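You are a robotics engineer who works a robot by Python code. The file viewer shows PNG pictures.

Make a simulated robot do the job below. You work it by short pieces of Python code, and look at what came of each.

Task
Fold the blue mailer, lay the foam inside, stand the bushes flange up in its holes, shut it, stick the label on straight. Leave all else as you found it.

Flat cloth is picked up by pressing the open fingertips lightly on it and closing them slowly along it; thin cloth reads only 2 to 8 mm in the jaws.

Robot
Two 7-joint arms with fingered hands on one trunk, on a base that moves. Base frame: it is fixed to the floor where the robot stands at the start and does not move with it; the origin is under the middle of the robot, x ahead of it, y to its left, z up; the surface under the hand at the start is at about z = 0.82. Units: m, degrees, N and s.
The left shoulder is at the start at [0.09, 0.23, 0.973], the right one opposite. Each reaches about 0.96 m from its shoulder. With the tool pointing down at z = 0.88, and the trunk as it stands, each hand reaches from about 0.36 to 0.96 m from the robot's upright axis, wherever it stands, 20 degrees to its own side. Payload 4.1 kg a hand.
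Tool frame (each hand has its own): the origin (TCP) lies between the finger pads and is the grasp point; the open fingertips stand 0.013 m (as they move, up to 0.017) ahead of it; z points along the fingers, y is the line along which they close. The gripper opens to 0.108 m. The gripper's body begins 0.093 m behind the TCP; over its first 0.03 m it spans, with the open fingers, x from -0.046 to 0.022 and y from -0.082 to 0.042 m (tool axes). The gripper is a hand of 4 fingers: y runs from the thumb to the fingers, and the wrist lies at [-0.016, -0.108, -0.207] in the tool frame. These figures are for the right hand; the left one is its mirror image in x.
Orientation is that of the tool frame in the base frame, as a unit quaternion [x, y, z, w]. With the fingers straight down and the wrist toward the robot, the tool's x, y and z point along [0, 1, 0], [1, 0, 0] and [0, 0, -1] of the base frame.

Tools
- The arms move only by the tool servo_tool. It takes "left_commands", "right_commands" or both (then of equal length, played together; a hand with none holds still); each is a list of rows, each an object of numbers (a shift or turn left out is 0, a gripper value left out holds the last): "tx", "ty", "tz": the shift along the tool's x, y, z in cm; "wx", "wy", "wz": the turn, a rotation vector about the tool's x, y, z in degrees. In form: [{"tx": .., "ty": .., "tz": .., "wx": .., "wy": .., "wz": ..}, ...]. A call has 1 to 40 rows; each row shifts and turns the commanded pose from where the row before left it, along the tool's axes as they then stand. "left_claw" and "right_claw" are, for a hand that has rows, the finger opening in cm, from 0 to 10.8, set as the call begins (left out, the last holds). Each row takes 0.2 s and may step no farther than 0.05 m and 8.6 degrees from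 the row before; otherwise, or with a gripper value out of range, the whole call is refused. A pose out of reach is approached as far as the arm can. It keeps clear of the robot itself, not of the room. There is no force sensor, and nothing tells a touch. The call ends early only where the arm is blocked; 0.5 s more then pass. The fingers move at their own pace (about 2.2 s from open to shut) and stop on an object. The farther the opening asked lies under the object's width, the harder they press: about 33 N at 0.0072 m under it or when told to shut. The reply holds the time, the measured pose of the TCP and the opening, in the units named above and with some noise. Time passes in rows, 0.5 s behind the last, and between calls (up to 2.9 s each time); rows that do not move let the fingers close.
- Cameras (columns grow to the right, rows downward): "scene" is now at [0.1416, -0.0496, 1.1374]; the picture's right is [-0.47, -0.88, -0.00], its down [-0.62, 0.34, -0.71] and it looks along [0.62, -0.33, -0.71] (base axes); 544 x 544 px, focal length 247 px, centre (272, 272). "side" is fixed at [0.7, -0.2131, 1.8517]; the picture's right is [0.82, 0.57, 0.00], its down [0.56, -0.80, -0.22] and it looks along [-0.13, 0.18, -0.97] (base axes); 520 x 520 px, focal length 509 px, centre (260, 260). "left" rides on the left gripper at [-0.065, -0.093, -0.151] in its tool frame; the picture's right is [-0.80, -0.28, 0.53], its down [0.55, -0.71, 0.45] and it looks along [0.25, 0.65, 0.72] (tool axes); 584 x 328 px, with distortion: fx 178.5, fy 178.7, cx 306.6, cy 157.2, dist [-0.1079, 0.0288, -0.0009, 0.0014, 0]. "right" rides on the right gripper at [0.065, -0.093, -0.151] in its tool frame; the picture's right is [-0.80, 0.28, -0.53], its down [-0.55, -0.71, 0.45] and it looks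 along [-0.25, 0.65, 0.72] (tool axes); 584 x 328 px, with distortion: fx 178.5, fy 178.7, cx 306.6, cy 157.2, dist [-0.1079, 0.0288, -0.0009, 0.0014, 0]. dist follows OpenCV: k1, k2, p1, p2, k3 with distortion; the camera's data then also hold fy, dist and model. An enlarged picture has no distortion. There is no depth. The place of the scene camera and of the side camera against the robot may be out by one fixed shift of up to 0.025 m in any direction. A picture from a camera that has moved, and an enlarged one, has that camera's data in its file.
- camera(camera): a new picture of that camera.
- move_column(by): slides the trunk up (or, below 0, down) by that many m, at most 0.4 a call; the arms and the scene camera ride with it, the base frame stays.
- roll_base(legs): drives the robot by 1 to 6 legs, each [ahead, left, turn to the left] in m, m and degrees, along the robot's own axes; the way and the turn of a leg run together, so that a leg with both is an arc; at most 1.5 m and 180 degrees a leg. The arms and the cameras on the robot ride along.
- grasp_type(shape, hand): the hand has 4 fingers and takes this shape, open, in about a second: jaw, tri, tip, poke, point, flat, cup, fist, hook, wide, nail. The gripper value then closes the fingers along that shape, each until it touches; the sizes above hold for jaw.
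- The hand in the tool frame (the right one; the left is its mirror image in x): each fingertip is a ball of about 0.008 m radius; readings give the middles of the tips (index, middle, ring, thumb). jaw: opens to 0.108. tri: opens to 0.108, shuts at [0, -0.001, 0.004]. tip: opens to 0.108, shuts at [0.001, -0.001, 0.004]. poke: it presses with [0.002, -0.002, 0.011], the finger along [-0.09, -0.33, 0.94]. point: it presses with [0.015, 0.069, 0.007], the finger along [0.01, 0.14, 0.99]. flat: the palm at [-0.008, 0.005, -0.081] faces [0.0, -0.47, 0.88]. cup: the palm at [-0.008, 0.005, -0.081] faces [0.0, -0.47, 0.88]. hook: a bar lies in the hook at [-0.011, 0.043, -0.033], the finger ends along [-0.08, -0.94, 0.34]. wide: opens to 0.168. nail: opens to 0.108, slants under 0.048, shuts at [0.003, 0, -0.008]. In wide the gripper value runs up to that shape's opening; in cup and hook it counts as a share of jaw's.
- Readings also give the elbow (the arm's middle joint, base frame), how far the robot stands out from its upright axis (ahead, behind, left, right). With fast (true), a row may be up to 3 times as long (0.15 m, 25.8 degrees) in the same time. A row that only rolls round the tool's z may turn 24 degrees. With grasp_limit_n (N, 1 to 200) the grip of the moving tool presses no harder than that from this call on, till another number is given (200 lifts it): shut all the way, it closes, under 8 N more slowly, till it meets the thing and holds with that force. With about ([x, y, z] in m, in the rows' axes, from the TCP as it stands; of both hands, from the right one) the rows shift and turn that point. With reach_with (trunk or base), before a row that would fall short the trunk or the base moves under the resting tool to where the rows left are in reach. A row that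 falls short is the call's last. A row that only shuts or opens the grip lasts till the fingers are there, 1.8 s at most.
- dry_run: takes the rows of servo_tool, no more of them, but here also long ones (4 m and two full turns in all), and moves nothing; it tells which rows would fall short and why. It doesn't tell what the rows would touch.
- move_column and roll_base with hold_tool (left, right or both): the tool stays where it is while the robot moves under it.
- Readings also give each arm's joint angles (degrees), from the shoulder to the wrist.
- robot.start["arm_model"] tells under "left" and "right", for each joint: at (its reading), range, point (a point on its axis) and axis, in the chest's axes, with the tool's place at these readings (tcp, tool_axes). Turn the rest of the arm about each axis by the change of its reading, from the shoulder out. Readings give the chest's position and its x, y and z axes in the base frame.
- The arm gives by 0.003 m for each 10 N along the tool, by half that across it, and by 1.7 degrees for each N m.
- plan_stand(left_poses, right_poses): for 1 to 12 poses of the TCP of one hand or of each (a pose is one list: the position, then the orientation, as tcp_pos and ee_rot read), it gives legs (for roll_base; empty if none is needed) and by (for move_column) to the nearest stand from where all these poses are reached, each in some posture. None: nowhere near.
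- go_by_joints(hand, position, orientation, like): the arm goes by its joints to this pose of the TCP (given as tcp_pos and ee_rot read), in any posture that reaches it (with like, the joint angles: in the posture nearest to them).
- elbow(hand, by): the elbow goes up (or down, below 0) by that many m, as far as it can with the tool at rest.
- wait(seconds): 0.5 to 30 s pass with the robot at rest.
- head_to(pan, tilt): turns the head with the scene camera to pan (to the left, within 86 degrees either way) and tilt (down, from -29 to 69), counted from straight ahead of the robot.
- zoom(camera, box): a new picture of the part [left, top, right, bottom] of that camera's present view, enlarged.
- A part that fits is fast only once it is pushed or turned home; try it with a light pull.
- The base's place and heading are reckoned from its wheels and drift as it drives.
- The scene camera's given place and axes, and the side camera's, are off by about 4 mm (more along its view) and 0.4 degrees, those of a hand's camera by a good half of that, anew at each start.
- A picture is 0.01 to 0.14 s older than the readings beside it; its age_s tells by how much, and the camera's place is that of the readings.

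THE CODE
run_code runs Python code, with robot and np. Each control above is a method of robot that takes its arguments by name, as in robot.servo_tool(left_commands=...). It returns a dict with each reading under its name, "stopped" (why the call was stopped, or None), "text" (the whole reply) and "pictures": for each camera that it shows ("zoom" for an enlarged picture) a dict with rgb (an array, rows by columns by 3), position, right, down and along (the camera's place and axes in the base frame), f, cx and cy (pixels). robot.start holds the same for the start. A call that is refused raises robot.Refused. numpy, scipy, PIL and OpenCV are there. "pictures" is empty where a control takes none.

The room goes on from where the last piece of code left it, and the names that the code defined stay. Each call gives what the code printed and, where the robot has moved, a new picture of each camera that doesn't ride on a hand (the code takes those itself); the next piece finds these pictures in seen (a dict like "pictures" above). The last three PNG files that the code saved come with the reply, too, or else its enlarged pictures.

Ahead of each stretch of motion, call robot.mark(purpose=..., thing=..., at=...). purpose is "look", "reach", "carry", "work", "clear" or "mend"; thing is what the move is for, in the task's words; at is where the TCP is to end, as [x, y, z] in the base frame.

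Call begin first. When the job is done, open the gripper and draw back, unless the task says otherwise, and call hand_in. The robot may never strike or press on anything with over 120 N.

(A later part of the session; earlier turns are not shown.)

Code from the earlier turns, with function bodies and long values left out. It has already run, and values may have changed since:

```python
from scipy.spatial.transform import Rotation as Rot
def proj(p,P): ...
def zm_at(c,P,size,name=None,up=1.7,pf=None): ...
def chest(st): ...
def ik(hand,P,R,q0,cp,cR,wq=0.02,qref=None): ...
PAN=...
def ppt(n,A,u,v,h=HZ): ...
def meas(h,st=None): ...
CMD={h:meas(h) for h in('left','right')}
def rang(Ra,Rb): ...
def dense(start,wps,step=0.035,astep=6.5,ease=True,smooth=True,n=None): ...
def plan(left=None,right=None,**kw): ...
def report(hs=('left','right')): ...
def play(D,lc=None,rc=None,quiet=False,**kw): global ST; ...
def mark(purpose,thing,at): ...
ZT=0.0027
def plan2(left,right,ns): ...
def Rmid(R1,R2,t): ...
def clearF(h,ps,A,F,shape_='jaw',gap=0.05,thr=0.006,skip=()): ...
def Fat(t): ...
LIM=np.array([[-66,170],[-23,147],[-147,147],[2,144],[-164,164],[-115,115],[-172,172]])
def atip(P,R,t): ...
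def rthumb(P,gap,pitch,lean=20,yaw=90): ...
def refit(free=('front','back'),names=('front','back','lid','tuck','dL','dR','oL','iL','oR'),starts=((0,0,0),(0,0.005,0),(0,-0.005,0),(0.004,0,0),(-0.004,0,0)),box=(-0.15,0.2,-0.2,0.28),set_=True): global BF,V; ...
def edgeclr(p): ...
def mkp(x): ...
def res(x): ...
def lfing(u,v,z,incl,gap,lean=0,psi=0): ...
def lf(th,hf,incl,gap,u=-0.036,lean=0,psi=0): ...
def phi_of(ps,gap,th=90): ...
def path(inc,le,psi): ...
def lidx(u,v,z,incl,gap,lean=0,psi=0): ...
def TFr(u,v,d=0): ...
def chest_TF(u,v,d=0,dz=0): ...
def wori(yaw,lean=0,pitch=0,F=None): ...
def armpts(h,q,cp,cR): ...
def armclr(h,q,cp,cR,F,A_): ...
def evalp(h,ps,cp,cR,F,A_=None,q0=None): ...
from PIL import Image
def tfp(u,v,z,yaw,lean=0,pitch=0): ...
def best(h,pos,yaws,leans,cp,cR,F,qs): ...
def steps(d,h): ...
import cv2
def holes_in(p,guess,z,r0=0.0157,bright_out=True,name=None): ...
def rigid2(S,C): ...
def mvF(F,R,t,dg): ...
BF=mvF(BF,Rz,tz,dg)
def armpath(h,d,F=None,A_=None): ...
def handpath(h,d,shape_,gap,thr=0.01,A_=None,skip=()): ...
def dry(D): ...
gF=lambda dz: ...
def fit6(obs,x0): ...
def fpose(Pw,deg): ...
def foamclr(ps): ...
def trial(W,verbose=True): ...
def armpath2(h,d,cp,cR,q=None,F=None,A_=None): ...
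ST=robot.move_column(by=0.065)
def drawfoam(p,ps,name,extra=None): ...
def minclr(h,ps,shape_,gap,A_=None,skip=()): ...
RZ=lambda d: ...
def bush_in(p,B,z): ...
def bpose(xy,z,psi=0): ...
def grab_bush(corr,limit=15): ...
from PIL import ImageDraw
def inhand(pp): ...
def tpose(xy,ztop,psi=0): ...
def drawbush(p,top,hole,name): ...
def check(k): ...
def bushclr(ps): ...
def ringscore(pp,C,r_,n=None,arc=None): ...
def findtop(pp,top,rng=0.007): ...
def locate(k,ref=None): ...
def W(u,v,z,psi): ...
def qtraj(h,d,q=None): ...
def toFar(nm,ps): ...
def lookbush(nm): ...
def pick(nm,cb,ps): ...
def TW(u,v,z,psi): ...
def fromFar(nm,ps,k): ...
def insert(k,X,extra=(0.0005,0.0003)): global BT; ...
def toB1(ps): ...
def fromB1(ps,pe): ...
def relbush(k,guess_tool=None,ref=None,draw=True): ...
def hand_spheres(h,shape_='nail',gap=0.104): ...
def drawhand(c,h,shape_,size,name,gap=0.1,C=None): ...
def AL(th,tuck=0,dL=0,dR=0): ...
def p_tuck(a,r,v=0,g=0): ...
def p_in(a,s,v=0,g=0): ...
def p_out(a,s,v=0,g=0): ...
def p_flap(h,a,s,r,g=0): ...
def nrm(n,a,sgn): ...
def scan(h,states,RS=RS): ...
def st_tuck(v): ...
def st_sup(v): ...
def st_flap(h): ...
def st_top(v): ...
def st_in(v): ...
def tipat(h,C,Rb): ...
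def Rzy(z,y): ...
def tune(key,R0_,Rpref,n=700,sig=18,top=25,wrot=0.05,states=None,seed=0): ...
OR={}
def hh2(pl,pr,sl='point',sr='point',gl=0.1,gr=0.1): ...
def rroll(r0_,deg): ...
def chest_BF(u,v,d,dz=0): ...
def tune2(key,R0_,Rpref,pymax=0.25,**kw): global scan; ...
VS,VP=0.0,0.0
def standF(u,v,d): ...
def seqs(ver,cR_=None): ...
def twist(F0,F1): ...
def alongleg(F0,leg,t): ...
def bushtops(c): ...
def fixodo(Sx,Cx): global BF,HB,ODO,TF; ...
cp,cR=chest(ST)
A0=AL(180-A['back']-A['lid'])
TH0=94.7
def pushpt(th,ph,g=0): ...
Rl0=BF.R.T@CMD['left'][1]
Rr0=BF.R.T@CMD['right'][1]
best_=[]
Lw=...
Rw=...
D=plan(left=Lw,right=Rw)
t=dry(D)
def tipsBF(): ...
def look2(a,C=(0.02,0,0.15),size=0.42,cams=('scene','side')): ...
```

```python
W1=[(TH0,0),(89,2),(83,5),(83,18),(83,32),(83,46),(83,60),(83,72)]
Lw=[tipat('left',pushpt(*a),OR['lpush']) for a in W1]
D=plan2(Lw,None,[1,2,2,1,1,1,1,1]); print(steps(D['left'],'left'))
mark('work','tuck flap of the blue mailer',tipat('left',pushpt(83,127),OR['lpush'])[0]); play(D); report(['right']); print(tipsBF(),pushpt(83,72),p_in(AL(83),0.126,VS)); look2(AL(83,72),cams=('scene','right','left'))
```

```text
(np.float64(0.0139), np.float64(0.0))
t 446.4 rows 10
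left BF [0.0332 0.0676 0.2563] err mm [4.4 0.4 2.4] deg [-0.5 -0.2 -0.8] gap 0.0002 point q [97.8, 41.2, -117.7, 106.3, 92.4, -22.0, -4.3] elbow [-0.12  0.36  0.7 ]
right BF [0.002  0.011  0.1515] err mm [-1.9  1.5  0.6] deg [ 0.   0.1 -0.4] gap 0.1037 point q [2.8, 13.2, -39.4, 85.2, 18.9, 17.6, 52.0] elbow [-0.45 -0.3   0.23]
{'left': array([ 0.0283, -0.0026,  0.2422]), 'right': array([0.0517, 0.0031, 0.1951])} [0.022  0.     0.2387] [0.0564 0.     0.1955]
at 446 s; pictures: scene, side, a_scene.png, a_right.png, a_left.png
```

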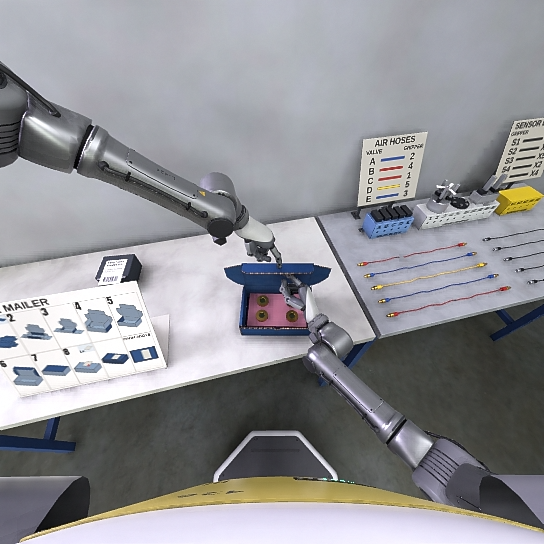

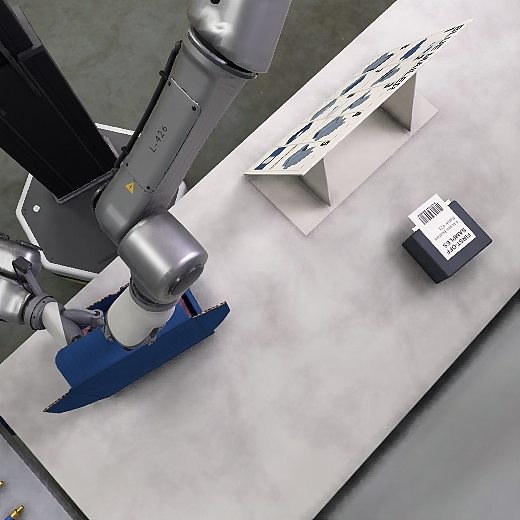

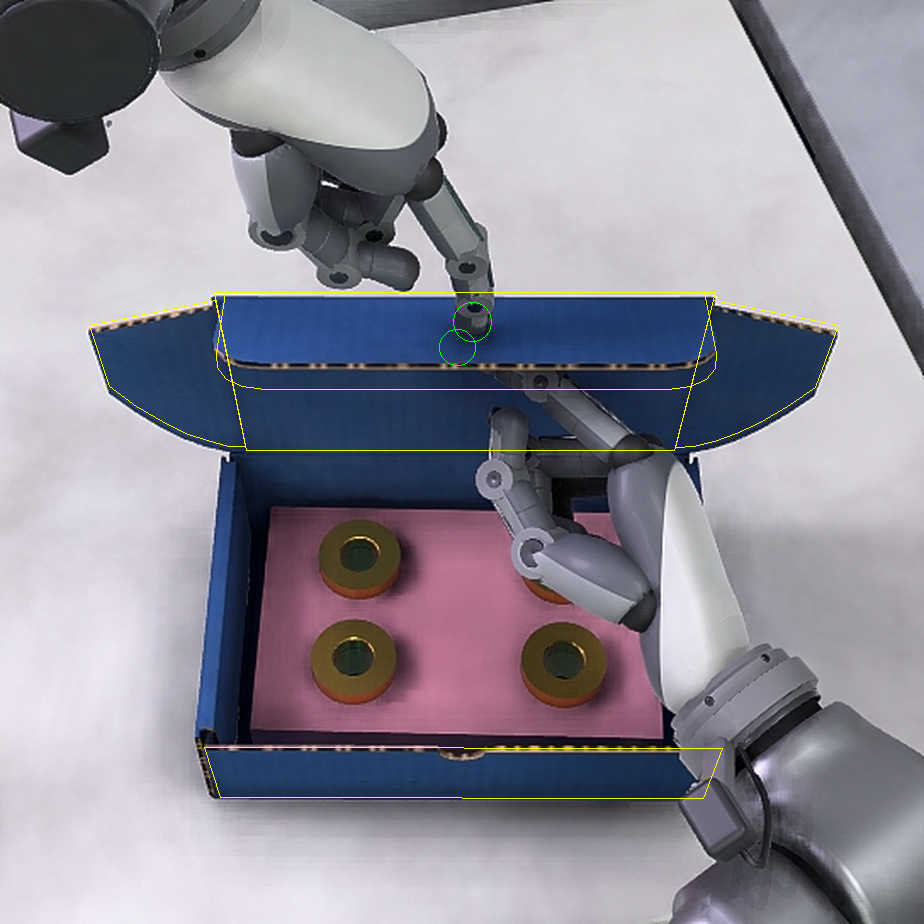

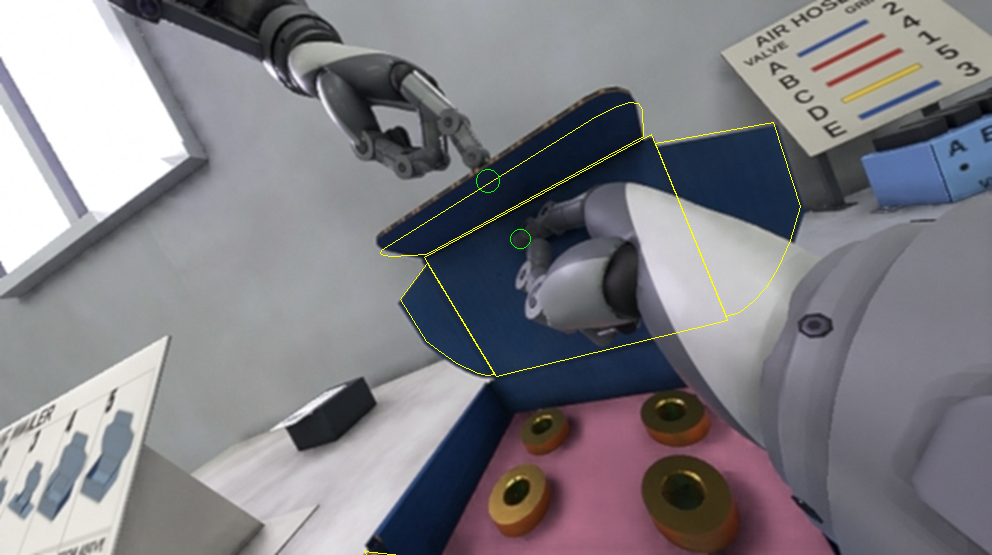

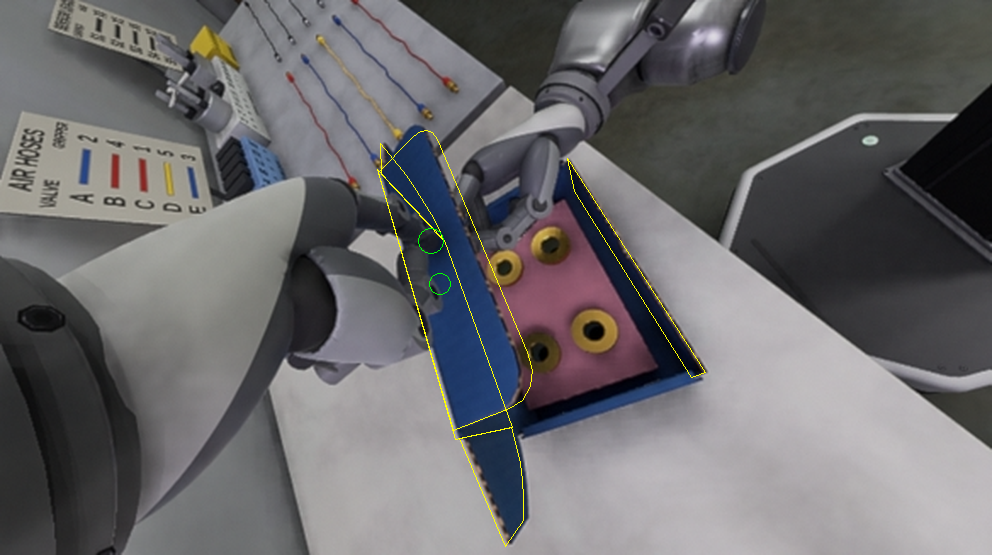

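```python
def solve_tuck(T,th):
    a=AL(th); C=ppt('lid',a,0.2953,0); d=np.array([-(T[0]-C[0]),T[2]-C[2]]); r=np.sqrt(d@d-0.0107**2); ang=np.degrees(np.arctan2(d[1],d[0])-np.arctan2(0.0107,r)); return round(th-ang,1),round(r,4)
print(solve_tuck(tipsBF()['left'],82))
Lw=[tipat('left',p_tuck(AL(82,ph),r,VP),OR['lpush']) for ph,r in[(80,0.04),(92,0.0385)]]
play(plan2(Lw,None,[1,1]),quiet=True); print(tipsBF(),solve_tuck(tipsBF()['left'],82))
Rw=[tipat('right',[0.038,-0.035,0.165],OR['rsup']),tipat('right',[0.025,-0.11,0.155],Rmid(OR['rsup'],OR['rflap'],0.15)),tipat('right',[0.045,-0.19,0.155],Rmid(OR['rsup'],OR['rflap'],0.6))]
Lw=[tipat('left',p_tuck(AL(th,ph),r,VP),OR['lpush']) for th,ph,r in[(82,94,0.038),(83,112,0.035),(84,131,0.032)]]
D=plan2(Lw,Rw,[2,3,3])
for i,(pl,pr) in enumerate(zip(D['left'],D['right'])):
    a=AL(83,np.interp(i+1,[0,2,5,8],[86,88,107,127])); print(i,minclr('right',pr,'point',0.1,a),minclr('left',pl,'point',0.1,a,skip=()),[c for c in clearF('left',pl,a,BF,'point',0.1,0.012) if c[0] not in('tipball',)])
print(armpath('right',D['right']),dry(D)); look2(AL(82,solve_tuck(tipsBF()['left'],82)[0]),cams=('right',))
```

```text
(np.float64(63.0), np.float64(0.0373))
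{'left': array([0.0193, 0.0019, 0.2279]), 'right': array([ 0.0582, -0.0005,  0.1969])} (np.float64(86.0), np.float64(0.0401))
0 ('tipball', 'lid', 12) ('tipball', 'tuck', -3) [('index', 'tuck', 8)]
1 ('tipball', 'lid', 22) ('tipball', 'tuck', -3) [('index', 'tuck', 8)]
2 ('curled', 'sR', 23) ('tipball', 'tuck', -1) [('index', 'tuck', 10)]
3 ('curled', 'sR', 23) ('tipball', 'tuck', -2) [('index', 'tuck', 9)]
4 None ('tipball', 'tuck', -2) [('index', 'tuck', 9)]
5 None ('tipball', 'tuck', -2) [('index', 'tuck', 8)]
6 ('tipball', 'dR', 24) ('tipball', 'tuck', -2) [('index', 'tuck', 7)]
7 ('tipball', 'dR', 24) ('tipball', 'tuck', -3) [('index', 'tuck', 6)]
{'card': 440, 'lid': 149, 'margin': (38, 2), 'err': np.float64(0.0), 'q': [15.0, 55.0, -60.0, 93.0, 27.0, 16.0, 85.0], 'steps': (np.float64(0.035), np.float64(6.9)), 'n': 8} every row is in reach
at 447 s; pictures: scene, side, a_right.png
```

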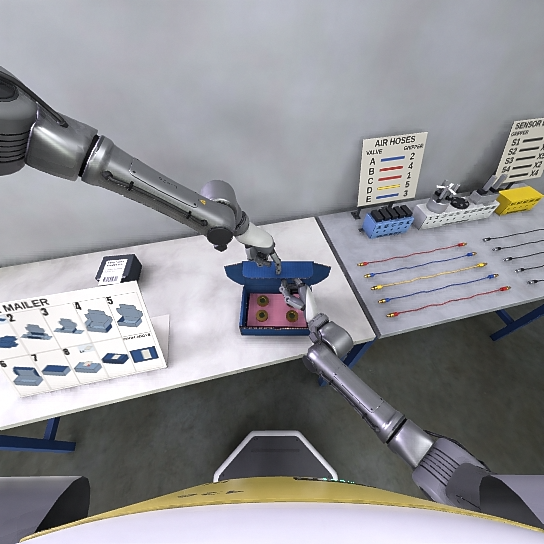

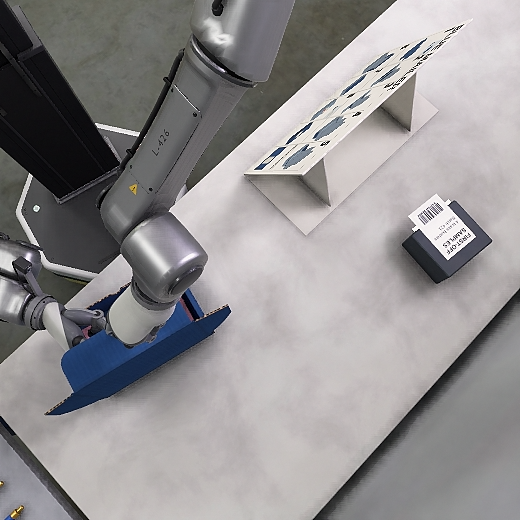

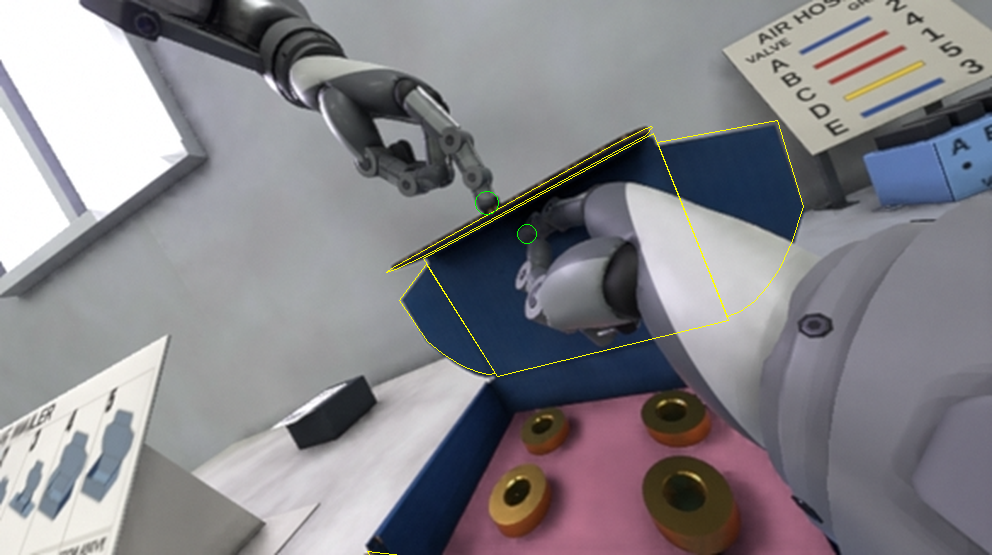

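```python
play(D); T=tipsBF(); print(T,solve_tuck(T['left'],84)); look2(AL(84,solve_tuck(T['left'],84)[0]),cams=('scene','right','left'))
```

```text
t 450.1 rows 8
left BF [0.0442 0.0678 0.2216] err mm [2.9 0.6 2.1] deg [-0.5 -0.2  0. ] gap 0.0002 point q [93.4, 38.8, -116.8, 101.3, 93.4, -21.9, -8.6] elbow [-0.11  0.35  0.67]
right BF [-0.017  -0.1994  0.1348] err mm [ 3.8 -0.5  0.4] deg [-0.   0.1  0. ] gap 0.0001 point q [14.8, 54.9, -59.6, 93.4, 27.9, 15.8, 83.6] elbow [-0.39 -0.53  0.38]
{'left': array([0.0369, 0.0006, 0.2078]), 'right': array([ 0.0481, -0.1913,  0.1557])} (np.float64(128.4), np.float64(0.0292))
at 450 s; pictures: scene, side, a_scene.png, a_right.png, a_left.png
```

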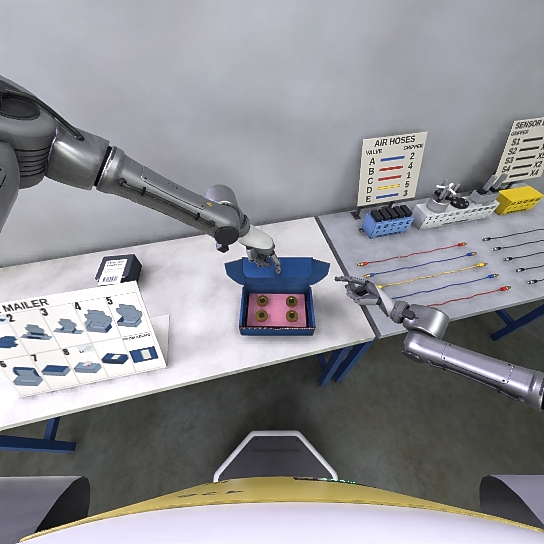

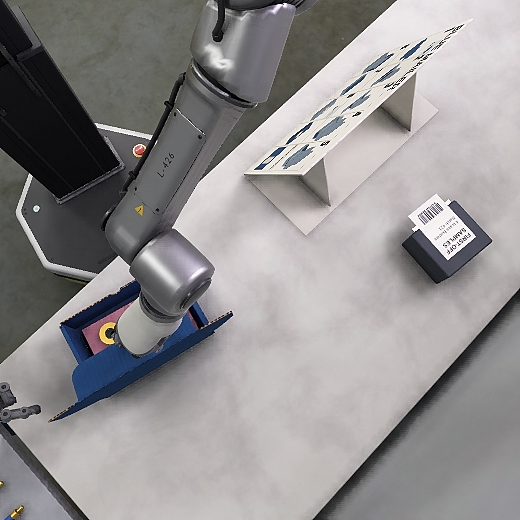

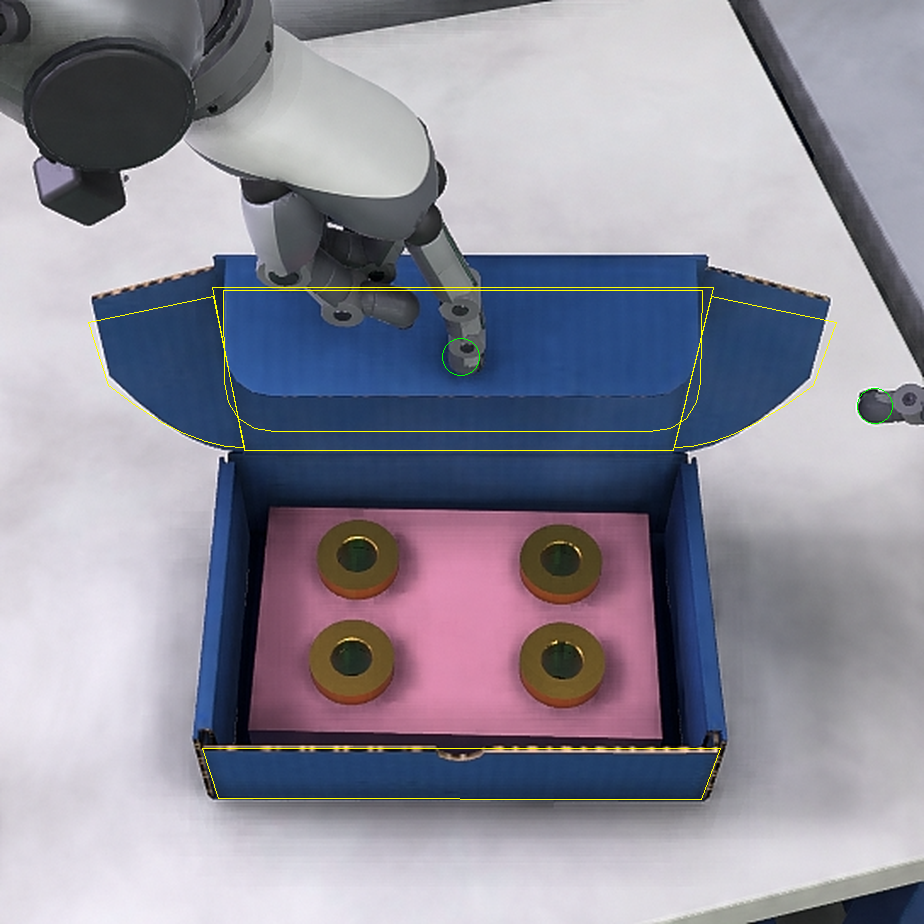

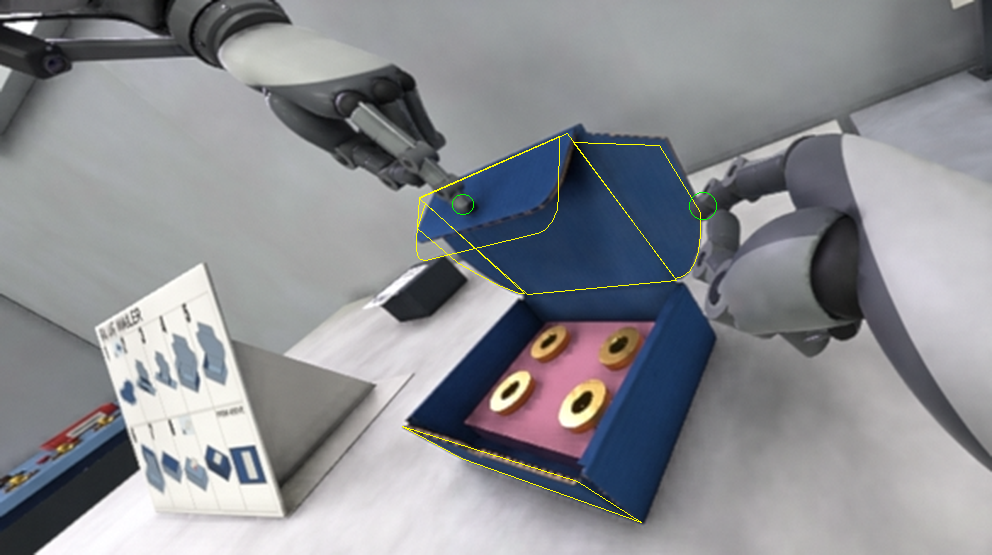

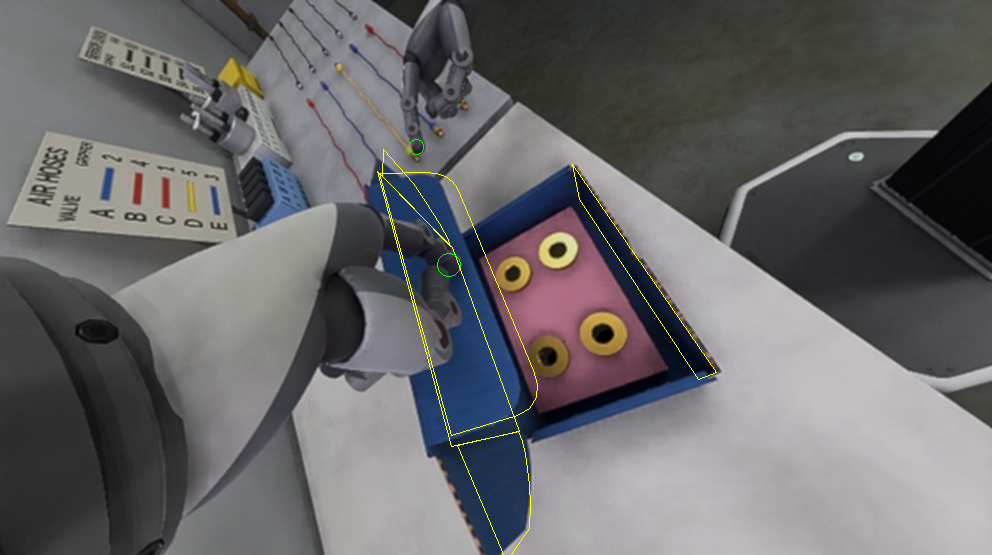

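```python
from scipy.ndimage import map_coordinates
def edgescore(pp,X):
    if '_g' not in pp:
        g=cv2.GaussianBlur(pp['rgb'].astype(np.float32),(0,0),1.3); pp['_g']=(cv2.Sobel(g,cv2.CV_32F,1,0),cv2.Sobel(g,cv2.CV_32F,0,1))
    gx,gy=pp['_g']; S=[]
    for a,b in X:
        n=max(3,int(np.linalg.norm(b-a)/0.004)); P=a+(b-a)*np.linspace(0.05,0.95,n)[:,None]; uv=proj(pp,P); t=uv[-1]-uv[0]; nn=np.array([t[1],-t[0]])/(np.linalg.norm(t)+1e-9); xy=[uv[:,1]-0.5,uv[:,0]-0.5]
        S.append(np.minimum(np.sqrt(sum((map_coordinates(gx[...,i],xy,order=1)*nn[0]+map_coordinates(gy[...,i],xy,order=1)*nn[1])**2 for i in range(3))),60))
    return np.concatenate(S).sum()
def segs(n,a,free=True,h=ZT/2):
    P=[BF.w(ppt(n,a,*uv,h)) for uv in PAN[n][3]]
    if n=='tuck': return list(zip(P[:-1],P[1:]))
    if n=='lid': return [(P[1],P[2])]
    return list(zip(P[1:],P[2:]+P[:1]))
def fitlid(th,tk,dl,dr,cams=('scene','side','left','right'),rng=(10,20,20),verbose=True,C=(0.02,0,0.15),size=0.42):
    pics=[zm_at(c,BF.w(C),size) for c in cams]; x=[th,tk,dl,dr]
    sc=lambda x,ns:sum(edgescore(pp,sum((segs(n,AL(*x)) for n in ns),[])) for pp in pics)
    for it,(st,k_) in enumerate(((1.0,1.0),(0.5,0.25))):
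        for i,ns,rg in((0,('lid','dL','dR','tuck') if it else ('lid',),rng[0]),(1,('tuck',),rng[1]),(2,('dL',),rng[2]),(3,('dR',),rng[2])):
            g=x[i]+np.arange(-rg*k_,rg*k_+1e-6,st*(1 if i==0 else 2)); x[i]=float(g[np.argmax([sc(x[:i]+[v]+x[i+1:],ns) for v in g])])
    if verbose: print('theta,tuck,dL,dR',x)
    return x
x=fitlid(91,121,0,0,rng=(8,16,4)); print(solve_tuck(tipsBF()['left'],x[0])); look2(AL(*x),cams=('scene','right'))
print(robot.camera(camera='scene')['text'][:200])
```

```text
theta,tuck,dL,dR [90.5, 119.0, 2.0, 2.0]
(np.float64(120.1), np.float64(0.046))
taken
at 450 s; pictures: a_scene.png, a_right.png
```

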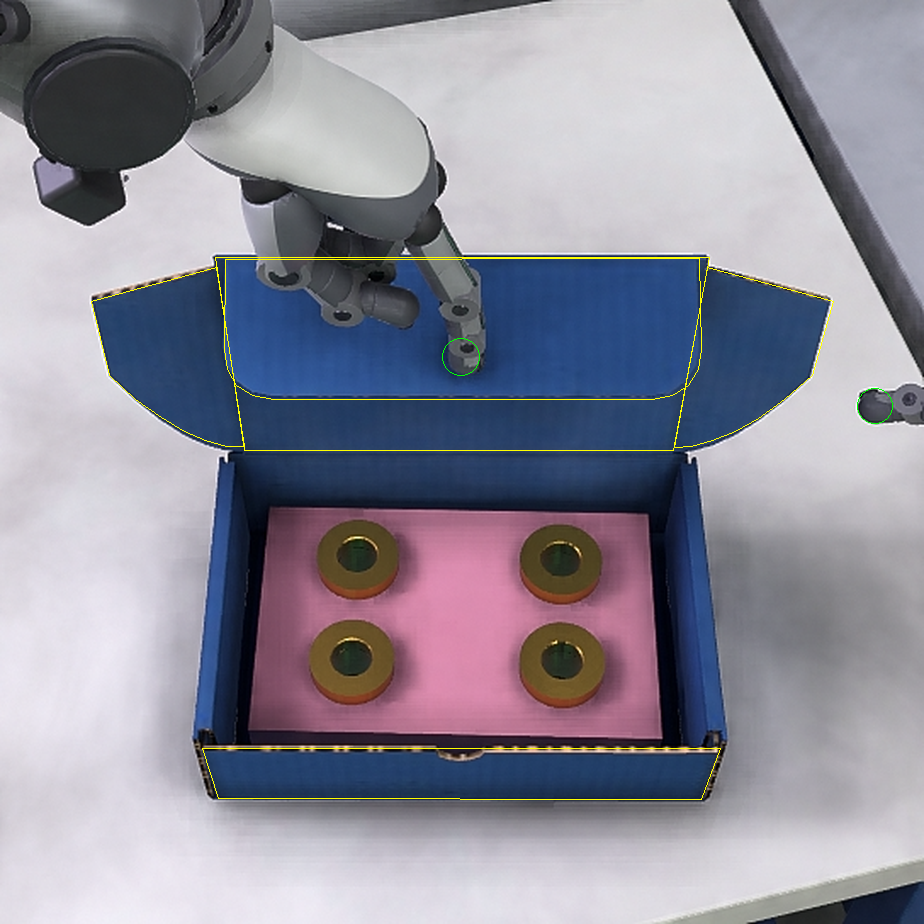

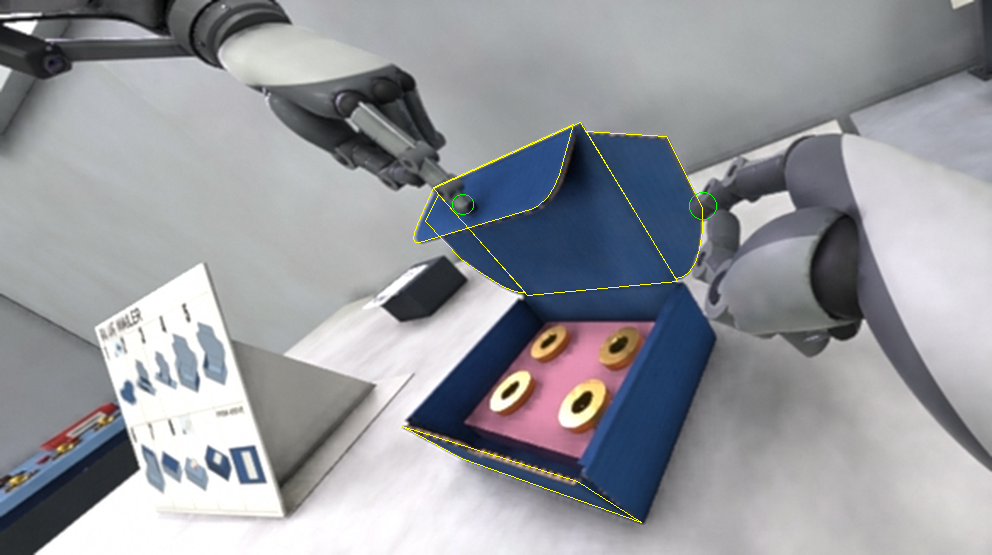

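```python
def scan2(h,states,Rs):
    cl,cd,_,_=scan(h,states,Rs); nail=np.full(len(Rs),-1.); pz=np.full(len(Rs),1.)
    for C,a,n in states:
        nt=np.einsum('nji,j->ni',Rs,n); nail=np.maximum(nail,6.2*nt[:,1]+7.5*nt[:,2]+4*np.abs(nt[:,0])); pz=np.minimum(pz,nt[:,2])
    return cl,cd,nail,pz
def tune3(h,sts,R0_,Rpref,n=900,sig=18,top=30,wrot=0.02,nailmax=5.0,seed=0,q0=None,show=3):
    rg=np.random.default_rng(seed); Rs=Rot.from_rotvec(np.radians(rg.normal(0,sig,(n,3))*rg.uniform(0.2,1,(n,1)))).as_matrix()@R0_
    cl,cd,nl,pz=scan2(h,sts,Rs); rot=np.array([sum(rang(R_,Rp) for Rp in Rpref) for R_ in Rs])
    sc=np.minimum(cl*1000,9)+np.minimum(cd*1000,55)*0.15-np.maximum(nl-nailmax,0)*3-np.maximum(0.0-pz,0)*30-rot*wrot; out=[]
    for i in np.argsort(-sc)[:top]:
        q=np.array(ST[h+'_joint angles']) if q0 is None else q0; mg=99; cc=999; E=0; lc=999
        for C,a,nn in(sts[0],sts[-1]):
            ps=tipat(h,C,Rs[i]); q,e1,e2=ik(h,ps[0],ps[1],q,cp,cR); E=max(E,e1,e2); mg=min(mg,np.minimum(q-LIM[:,0],LIM[:,1]-q).min()); c_,l_=armclr(h,q,cp,cR,BF,a); cc=min(cc,c_); lc=min(lc,l_)
        out.append((sc[i]+min(mg,15)*0.3+min(cc,50)*0.15+min(lc,40)*0.1-E*5,i,round(cl[i]*1000),round(cd[i]*1000),round(nl[i],1),round(pz[i],2),round(rot[i]),round(mg),cc,lc,q.round(0).astype(int).tolist()))
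    out.sort(key=lambda o:-o[0])
    for o in out[:show]: print(h,'clr,card,nail,pz,rot,margin,armcard,armlid,q',[float(x) if not isinstance(x,list) else x for x in o[2:]],'z',Rs[o[1]][:,2].round(2),'y',Rs[o[1]][:,1].round(2))
    return Rs[out[0][1]]
cp,cR=chest(ST)
OR['rflap2']=tune3('right',st_flap('right'),Rzy([-0.25,0.6,-0.75],[0.9,-0.15,-0.4]),[BF.R.T@CMD['right'][1]],nailmax=5.5)
OR['lflap2']=tune3('left',st_flap('left'),Rzy([-0.3,-0.45,-0.82],[0.92,0.05,-0.38]),[OR['lpush']],nailmax=5.5)
```

```text
right clr,card,nail,pz,rot,margin,armcard,armlid,q [8.0, 466.0, 6.9, -0.0, 30.0, 31.0, 531.0, 112.0, [4, 43, -54, 113, 3, -37, 108]] z [ 0.02  0.74 -0.68] y [ 0.94 -0.25 -0.24]
right clr,card,nail,pz,rot,margin,armcard,armlid,q [10.0, 476.0, 7.7, 0.1, 41.0, 31.0, 559.0, 124.0, [11, 51, -57, 113, 29, -27, 111]] z [-0.08  0.9  -0.43] y [ 0.83 -0.18 -0.53]
right clr,card,nail,pz,rot,margin,armcard,armlid,q [9.0, 474.0, 7.7, 0.12, 30.0, 31.0, 550.0, 120.0, [11, 50, -59, 113, 16, -31, 104]] z [-0.1   0.76 -0.64] y [ 0.94 -0.14 -0.31]
left clr,card,nail,pz,rot,margin,armcard,armlid,q [9.0, 57.0, 7.8, 0.12, 67.0, 22.0, 48.0, 126.0, [82, 45, -125, 99, 127, -14, 11]] z [-0.61 -0.2  -0.77] y [ 0.73 -0.53 -0.43]
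left clr,card,nail,pz,rot,margin,armcard,armlid,q [8.0, 101.0, 7.5, 0.18, 89.0, 28.0, 93.0, 123.0, [82, 42, -119, 93, 127, -33, 34]] z [-0.77 -0.26 -0.58] y [ 0.64 -0.27 -0.72]
left clr,card,nail,pz,rot,margin,armcard,armlid,q [9.0, 64.0, 7.9, 0.43, 104.0, 24.0, 56.0, 127.0, [78, 46, -115, 92, 136, -32, 37]] z [-0.73 -0.5  -0.47] y [ 0.61 -0.17 -0.77]
at 450 s; pictures: none, as the robot has not moved
```

```python
def tipw(h): P,R=meas(h); return P+R@np.array(ST[h+'_fingertips'][0])
def tippic(c,h,name,size=0.05):
    T=tipw(h); pp=zm_at(c,T,size); im=Image.fromarray(pp['rgb']).resize((int(pp['rgb'].shape[1]*1.2),int(pp['rgb'].shape[0]*1.2)),Image.LANCZOS); dr=ImageDraw.Draw(im); R=meas(h)[1]; o=proj(pp,T)[0]*1.2
    for k_,col in enumerate([(255,0,0),(0,255,0),(0,128,255)]): dr.line([tuple(o),tuple(proj(pp,T+R[:,k_]*0.008)[0]*1.2)],fill=col,width=2)
    return im
ims=[tippic('scene','right',''),tippic('side','right',''),tippic('right','right','',0.04),tippic('scene','left',''),tippic('right','left',''),tippic('left','right','')]
Wd=Image.new('RGB',(3*660,2*660))
for i,im in enumerate(ims): Wd.paste(im.crop((max(0,(im.width-660)//2),0,max(0,(im.width-660)//2)+660,660)),((i%3)*660,(i//3)*660))
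Wd.save('a_tips.png')
```

```text
at 450 s; pictures: a_tips.png
```

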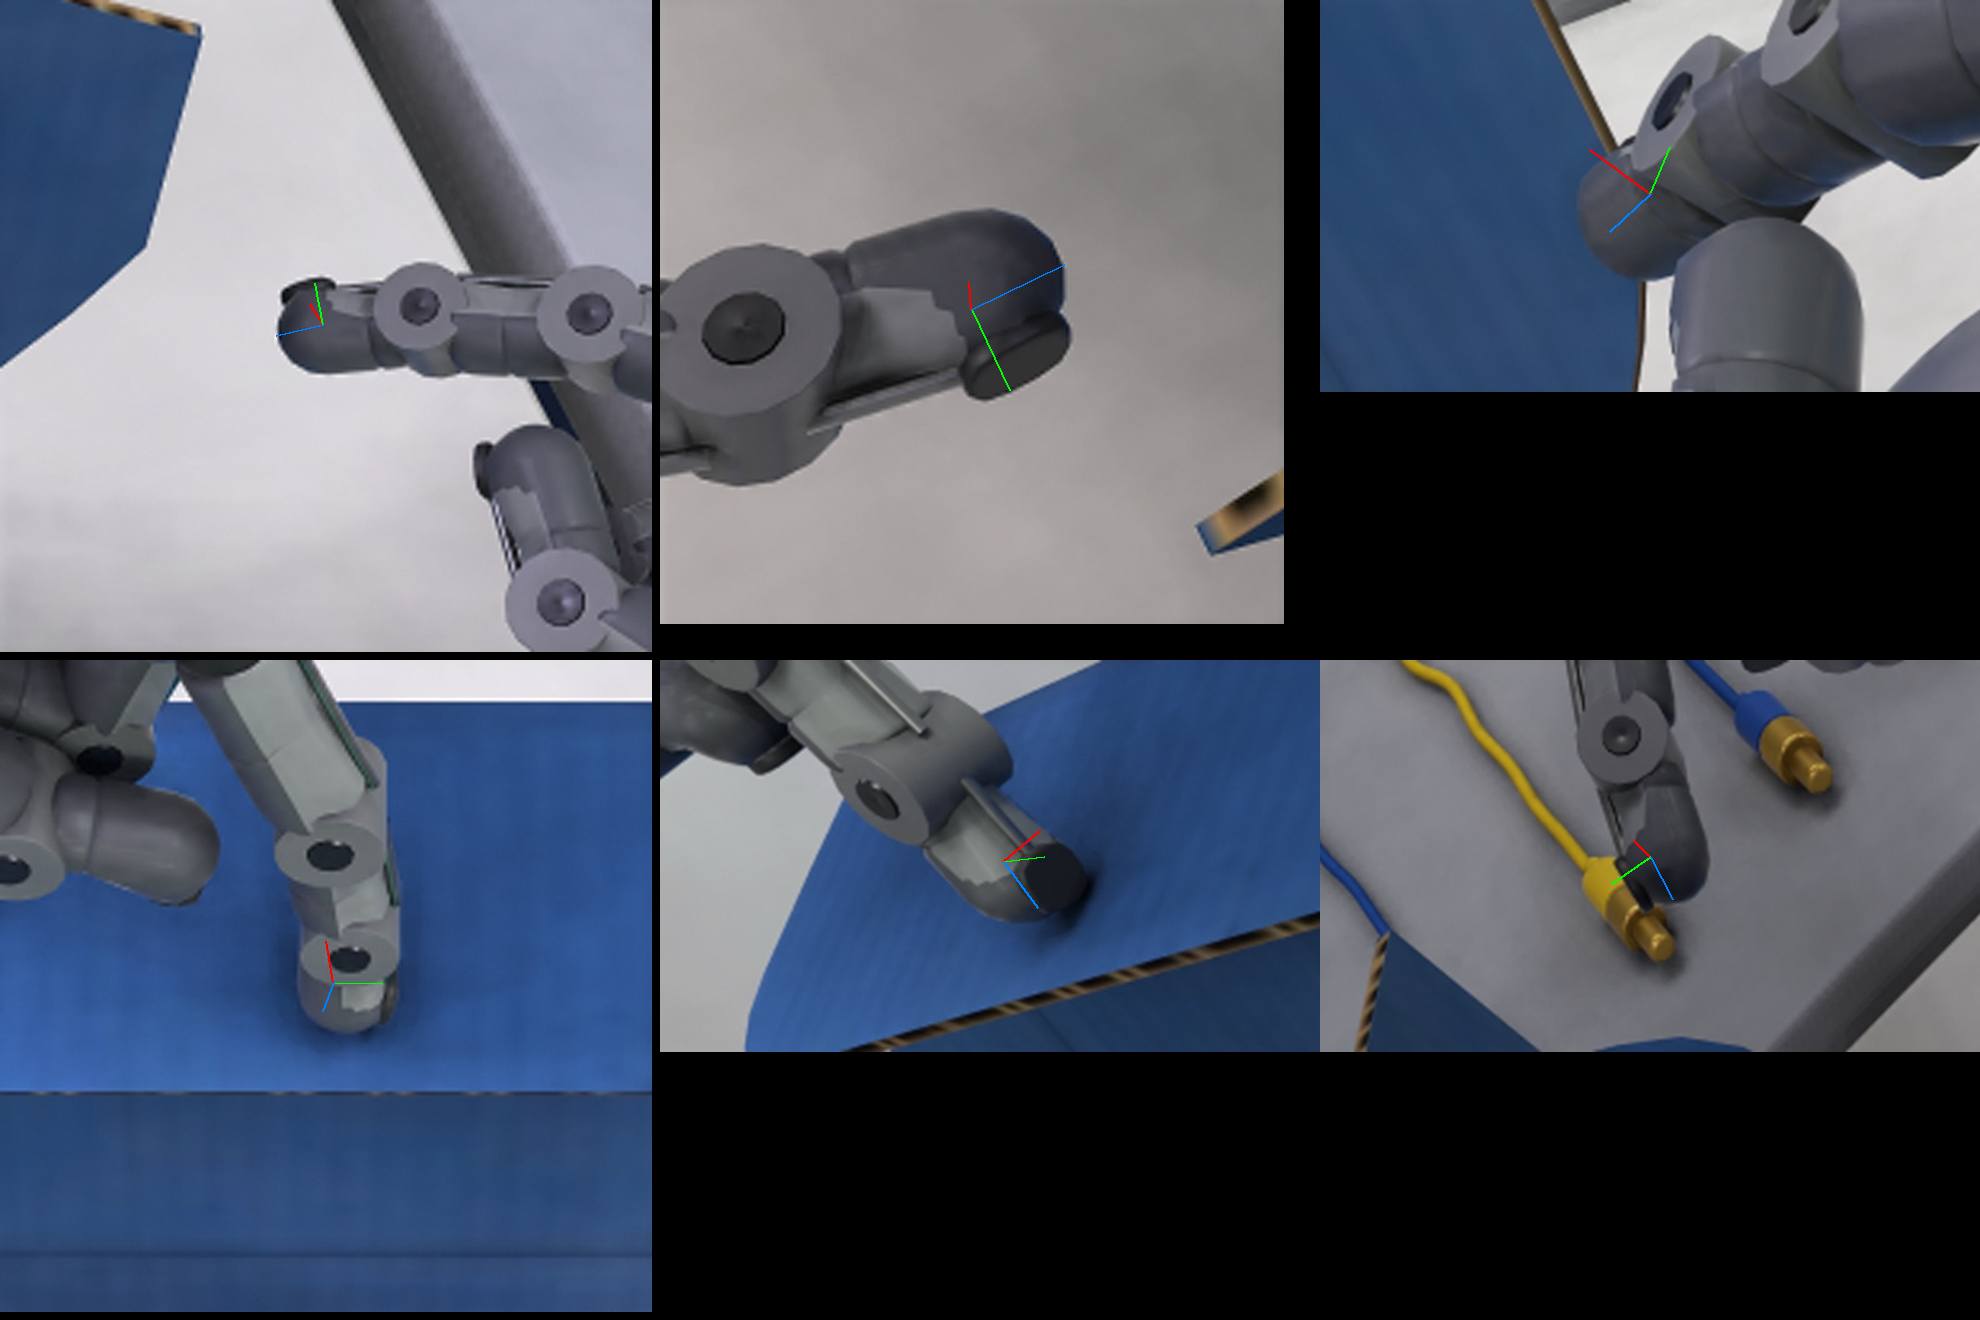

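```python
def scan2(h,states,Rs):
    cl,cd,_,_=scan(h,states,Rs); nail=np.full(len(Rs),-1.); pz=np.full(len(Rs),1.)
    for C,a,n in states:
        nt=np.einsum('nji,j->ni',Rs,n); nail=np.maximum(nail,6.5*nt[:,1]+2.5*nt[:,2]+4.5*np.hypot(nt[:,0],nt[:,2])); pz=np.minimum(pz,nt[:,2])
    return cl,cd,nail,pz
OR['rflap2']=tune3('right',st_flap('right'),Rzy([-0.1,0.75,-0.65],[0.92,-0.15,-0.35]),[BF.R.T@CMD['right'][1]],nailmax=6.6,sig=14)
OR['lflap2']=tune3('left',st_flap('left'),Rzy([-0.45,-0.45,-0.77],[0.85,-0.0,-0.5]),[OR['lpush']],nailmax=6.6,sig=16,n=1500,wrot=0.01)
```

```text
right clr,card,nail,pz,rot,margin,armcard,armlid,q [10.0, 474.0, 6.1, 0.01, 20.0, 36.0, 550.0, 120.0, [2, 43, -51, 108, 7, -23, 94]] z [ 0.01  0.76 -0.65] y [ 0.99 -0.11 -0.12]
right clr,card,nail,pz,rot,margin,armcard,armlid,q [11.0, 474.0, 6.1, 0.01, 21.0, 36.0, 551.0, 120.0, [1, 43, -50, 108, 8, -22, 95]] z [ 0.01  0.79 -0.62] y [ 0.98 -0.13 -0.15]
right clr,card,nail,pz,rot,margin,armcard,armlid,q [14.0, 479.0, 6.6, 0.06, 20.0, 38.0, 566.0, 127.0, [4, 46, -53, 106, 20, -12, 93]] z [-0.04  0.87 -0.49] y [ 0.98 -0.07 -0.21]
left clr,card,nail,pz,rot,margin,armcard,armlid,q [11.0, 107.0, 6.2, 0.37, 111.0, 26.0, 93.0, 129.0, [74, 41, -107, 81, 135, -53, 44]] z [-0.83 -0.45 -0.34] y [ 0.43 -0.1  -0.9 ]
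left clr,card,nail,pz,rot,margin,armcard,armlid,q [10.0, 95.0, 6.0, 0.45, 116.0, 23.0, 87.0, 128.0, [76, 42, -110, 84, 137, -47, 47]] z [-0.78 -0.53 -0.35] y [ 0.43 -0.05 -0.9 ]
left clr,card,nail,pz,rot,margin,armcard,armlid,q [11.0, 89.0, 6.7, 0.33, 103.0, 26.0, 80.0, 130.0, [74, 43, -108, 84, 135, -47, 34]] z [-0.82 -0.41 -0.4 ] y [ 0.52 -0.22 -0.83]
at 450 s; pictures: none, as the robot has not moved
```

```python
OR['lflap2']=Rzy([-0.8,-0.46,-0.38],[0.48,-0.13,-0.87]); OR['rflap2']=Rzy([-0.03,0.82,-0.57],[0.98,-0.1,-0.19])
for h,k_ in(('left','lflap2'),('right','rflap2')): print([np.round(x*(1000 if i<2 else 1),1) for i,x in enumerate(scan2(h,st_flap(h),OR[k_][None]))])
A1=AL(94,60); S0,R0f=0.085,0.051
Lw=[tipat('left',p_tuck(AL(91,134),0.046,VP),OR['lpush']),tipat('left',p_tuck(AL(91,100),0.048,VP),OR['lpush']),tipat('left',p_tuck(AL(93,58),0.05,VP,0.004),OR['lpush']),
    tipat('left',[0.065,0.06,0.29],Rmid(OR['lpush'],OR['lflap2'],0.2)),tipat('left',[0.115,0.15,0.25],Rmid(OR['lpush'],OR['lflap2'],0.7)),tipat('left',p_flap('left',A1,S0+0.005,R0f+0.002,0.02),OR['lflap2'])]
Rw=[CMD['right'],CMD['right'],CMD['right'],tipat('right',[0.08,-0.2,0.156],Rmid(OR['rsup'],OR['rflap2'],0.8)),tipat('right',[0.118,-0.19,0.156],OR['rflap2']),tipat('right',p_flap('right',A1,S0,R0f,0.014),OR['rflap2'])]
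D=plan2(Lw,Rw,[2,2,3,4,8,6])
for h in D: print(h,armpath(h,D[h],A_=A1),handpath(h,D[h][7:],'point',0.1,0.009,A1))
OR['top2']=tune3('left',st_top(0.04),Rzy([-0.6,-0.3,-0.74],[0.7,-0.2,-0.6]),[OR['lflap2']],nailmax=7,sig=12,n=300,top=10,show=1)
restL=[tipat('left',C,OR['lflap2']) for C,a,n in st_flap('left')]+[tipat('left',C,OR['top2']) for C,a,n in st_top(0.04)]
restR=[tipat('right',C,OR['rflap2']) for C,a,n in st_flap('right')]+[tipat('right',[-0.13,-0.07,0.145],OR['rin'])]+[tipat('right',C,OR['rin']) for C,a,n in st_in(-0.02)]
print(dry({'left':D['left']+restL})); print(dry({'right':D['right']+restR})); print(armpath('left',D['left']+dense(D['left'][-1],restL),A_=AL(60,60,90,90)))
```

```text
[array([10.]), array([94.5]), array([6.3]), array([0.4])]
[array([12.2]), array([476.8]), array([6.3]), array([0.])]
left {'card': 168, 'lid': 77, 'margin': (19, 5), 'err': np.float64(0.0), 'q': [77.0, 29.0, -104.0, 38.0, 145.0, -78.0, 24.0], 'steps': (np.float64(0.0208), np.float64(6.8)), 'n': 25} ([], 198)
right {'card': 612, 'lid': 130, 'margin': (44, 4), 'err': np.float64(0.0), 'q': [27.0, 55.0, -62.0, 100.0, 36.0, -13.0, 95.0], 'steps': (np.float64(0.0114), np.float64(3.3)), 'n': 25} ([(17, [('thumb', 'dR', 8)])], 547)
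left clr,card,nail,pz,rot,margin,armcard,armlid,q [9.0, 128.0, 6.9, 0.87, 63.0, 4.0, 119.0, 109.0, [84, 29, -137, 110, 157, 39, -14]] z [-0.19 -0.36 -0.91] y [ 0.91 -0.42 -0.02]
every row is in reach
every row is in reach
{'card': 84, 'lid': 63, 'margin': (2, 3), 'err': np.float64(0.0), 'q': [88.0, 22.0, -145.0, 111.0, 152.0, 45.0, -2.0], 'steps': (np.float64(0.0403), np.float64(6.8)), 'n': 44}
at 450 s; pictures: scene, side
```

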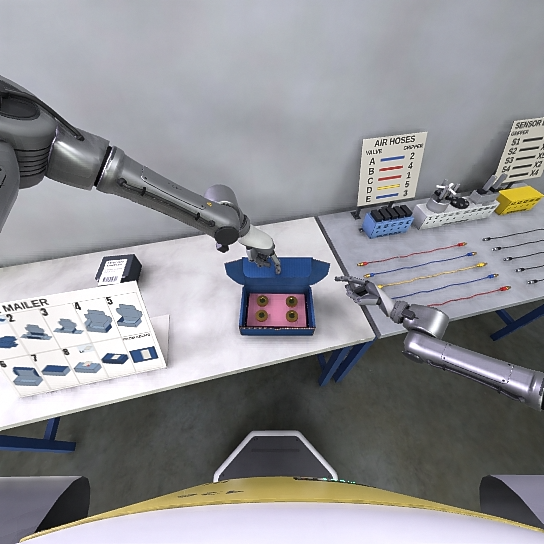

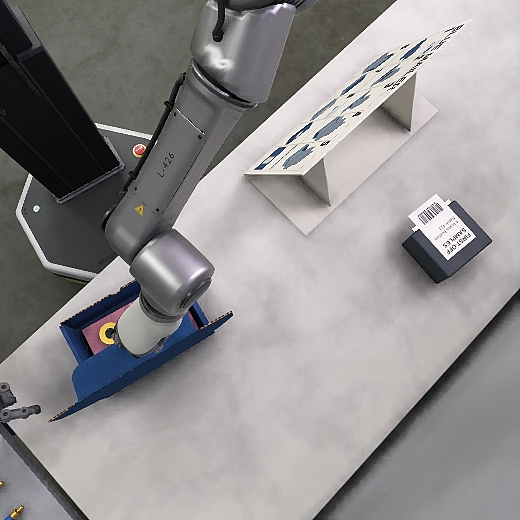

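```python
mark('work','tuck flap of the blue mailer',Lw[0][0]); play({h:d[:7] for h,d in D.items()},quiet=True)
mark('reach','dust flaps of the blue mailer',Lw[-1][0]); play({h:d[7:] for h,d in D.items()})
x=fitlid(93,60,0,0,rng=(8,24,4)); print(tipsBF(),p_flap('left',A1,S0+0.005,R0f+0.002,0.02),p_flap('right',A1,S0,R0f,0.014)); look2(AL(*x),cams=('scene','side','right'))
```

```text
t 456.7 rows 18
left BF [0.0815 0.1874 0.2122] err mm [ 2.7  2.2 -0.5] deg [ 0.3 -0.1 -0. ] gap 0.1038 point q [75.6, 31.0, -98.1, 39.5, 140.0, -79.2, 26.0] elbow [-0.12  0.33  0.54]
right BF [ 0.0413 -0.1614  0.1536] err mm [ 0.5  1.4 -2.3] deg [ 0.1 -0.1  0.2] gap 0.0001 point q [26.5, 54.1, -61.1, 100.5, 36.1, -15.0, 94.4] elbow [-0.33 -0.52  0.4 ]
theta,tuck,dL,dR [93.5, 68.0, 1.0, 1.0]
{'left': array([0.1187, 0.1656, 0.1586]), 'right': array([ 0.1101, -0.1602,  0.1526])} [0.1166 0.163  0.1591] [ 0.1103 -0.161   0.1545]
at 457 s; pictures: scene, side, a_scene.png, a_side.png, a_right.png
```

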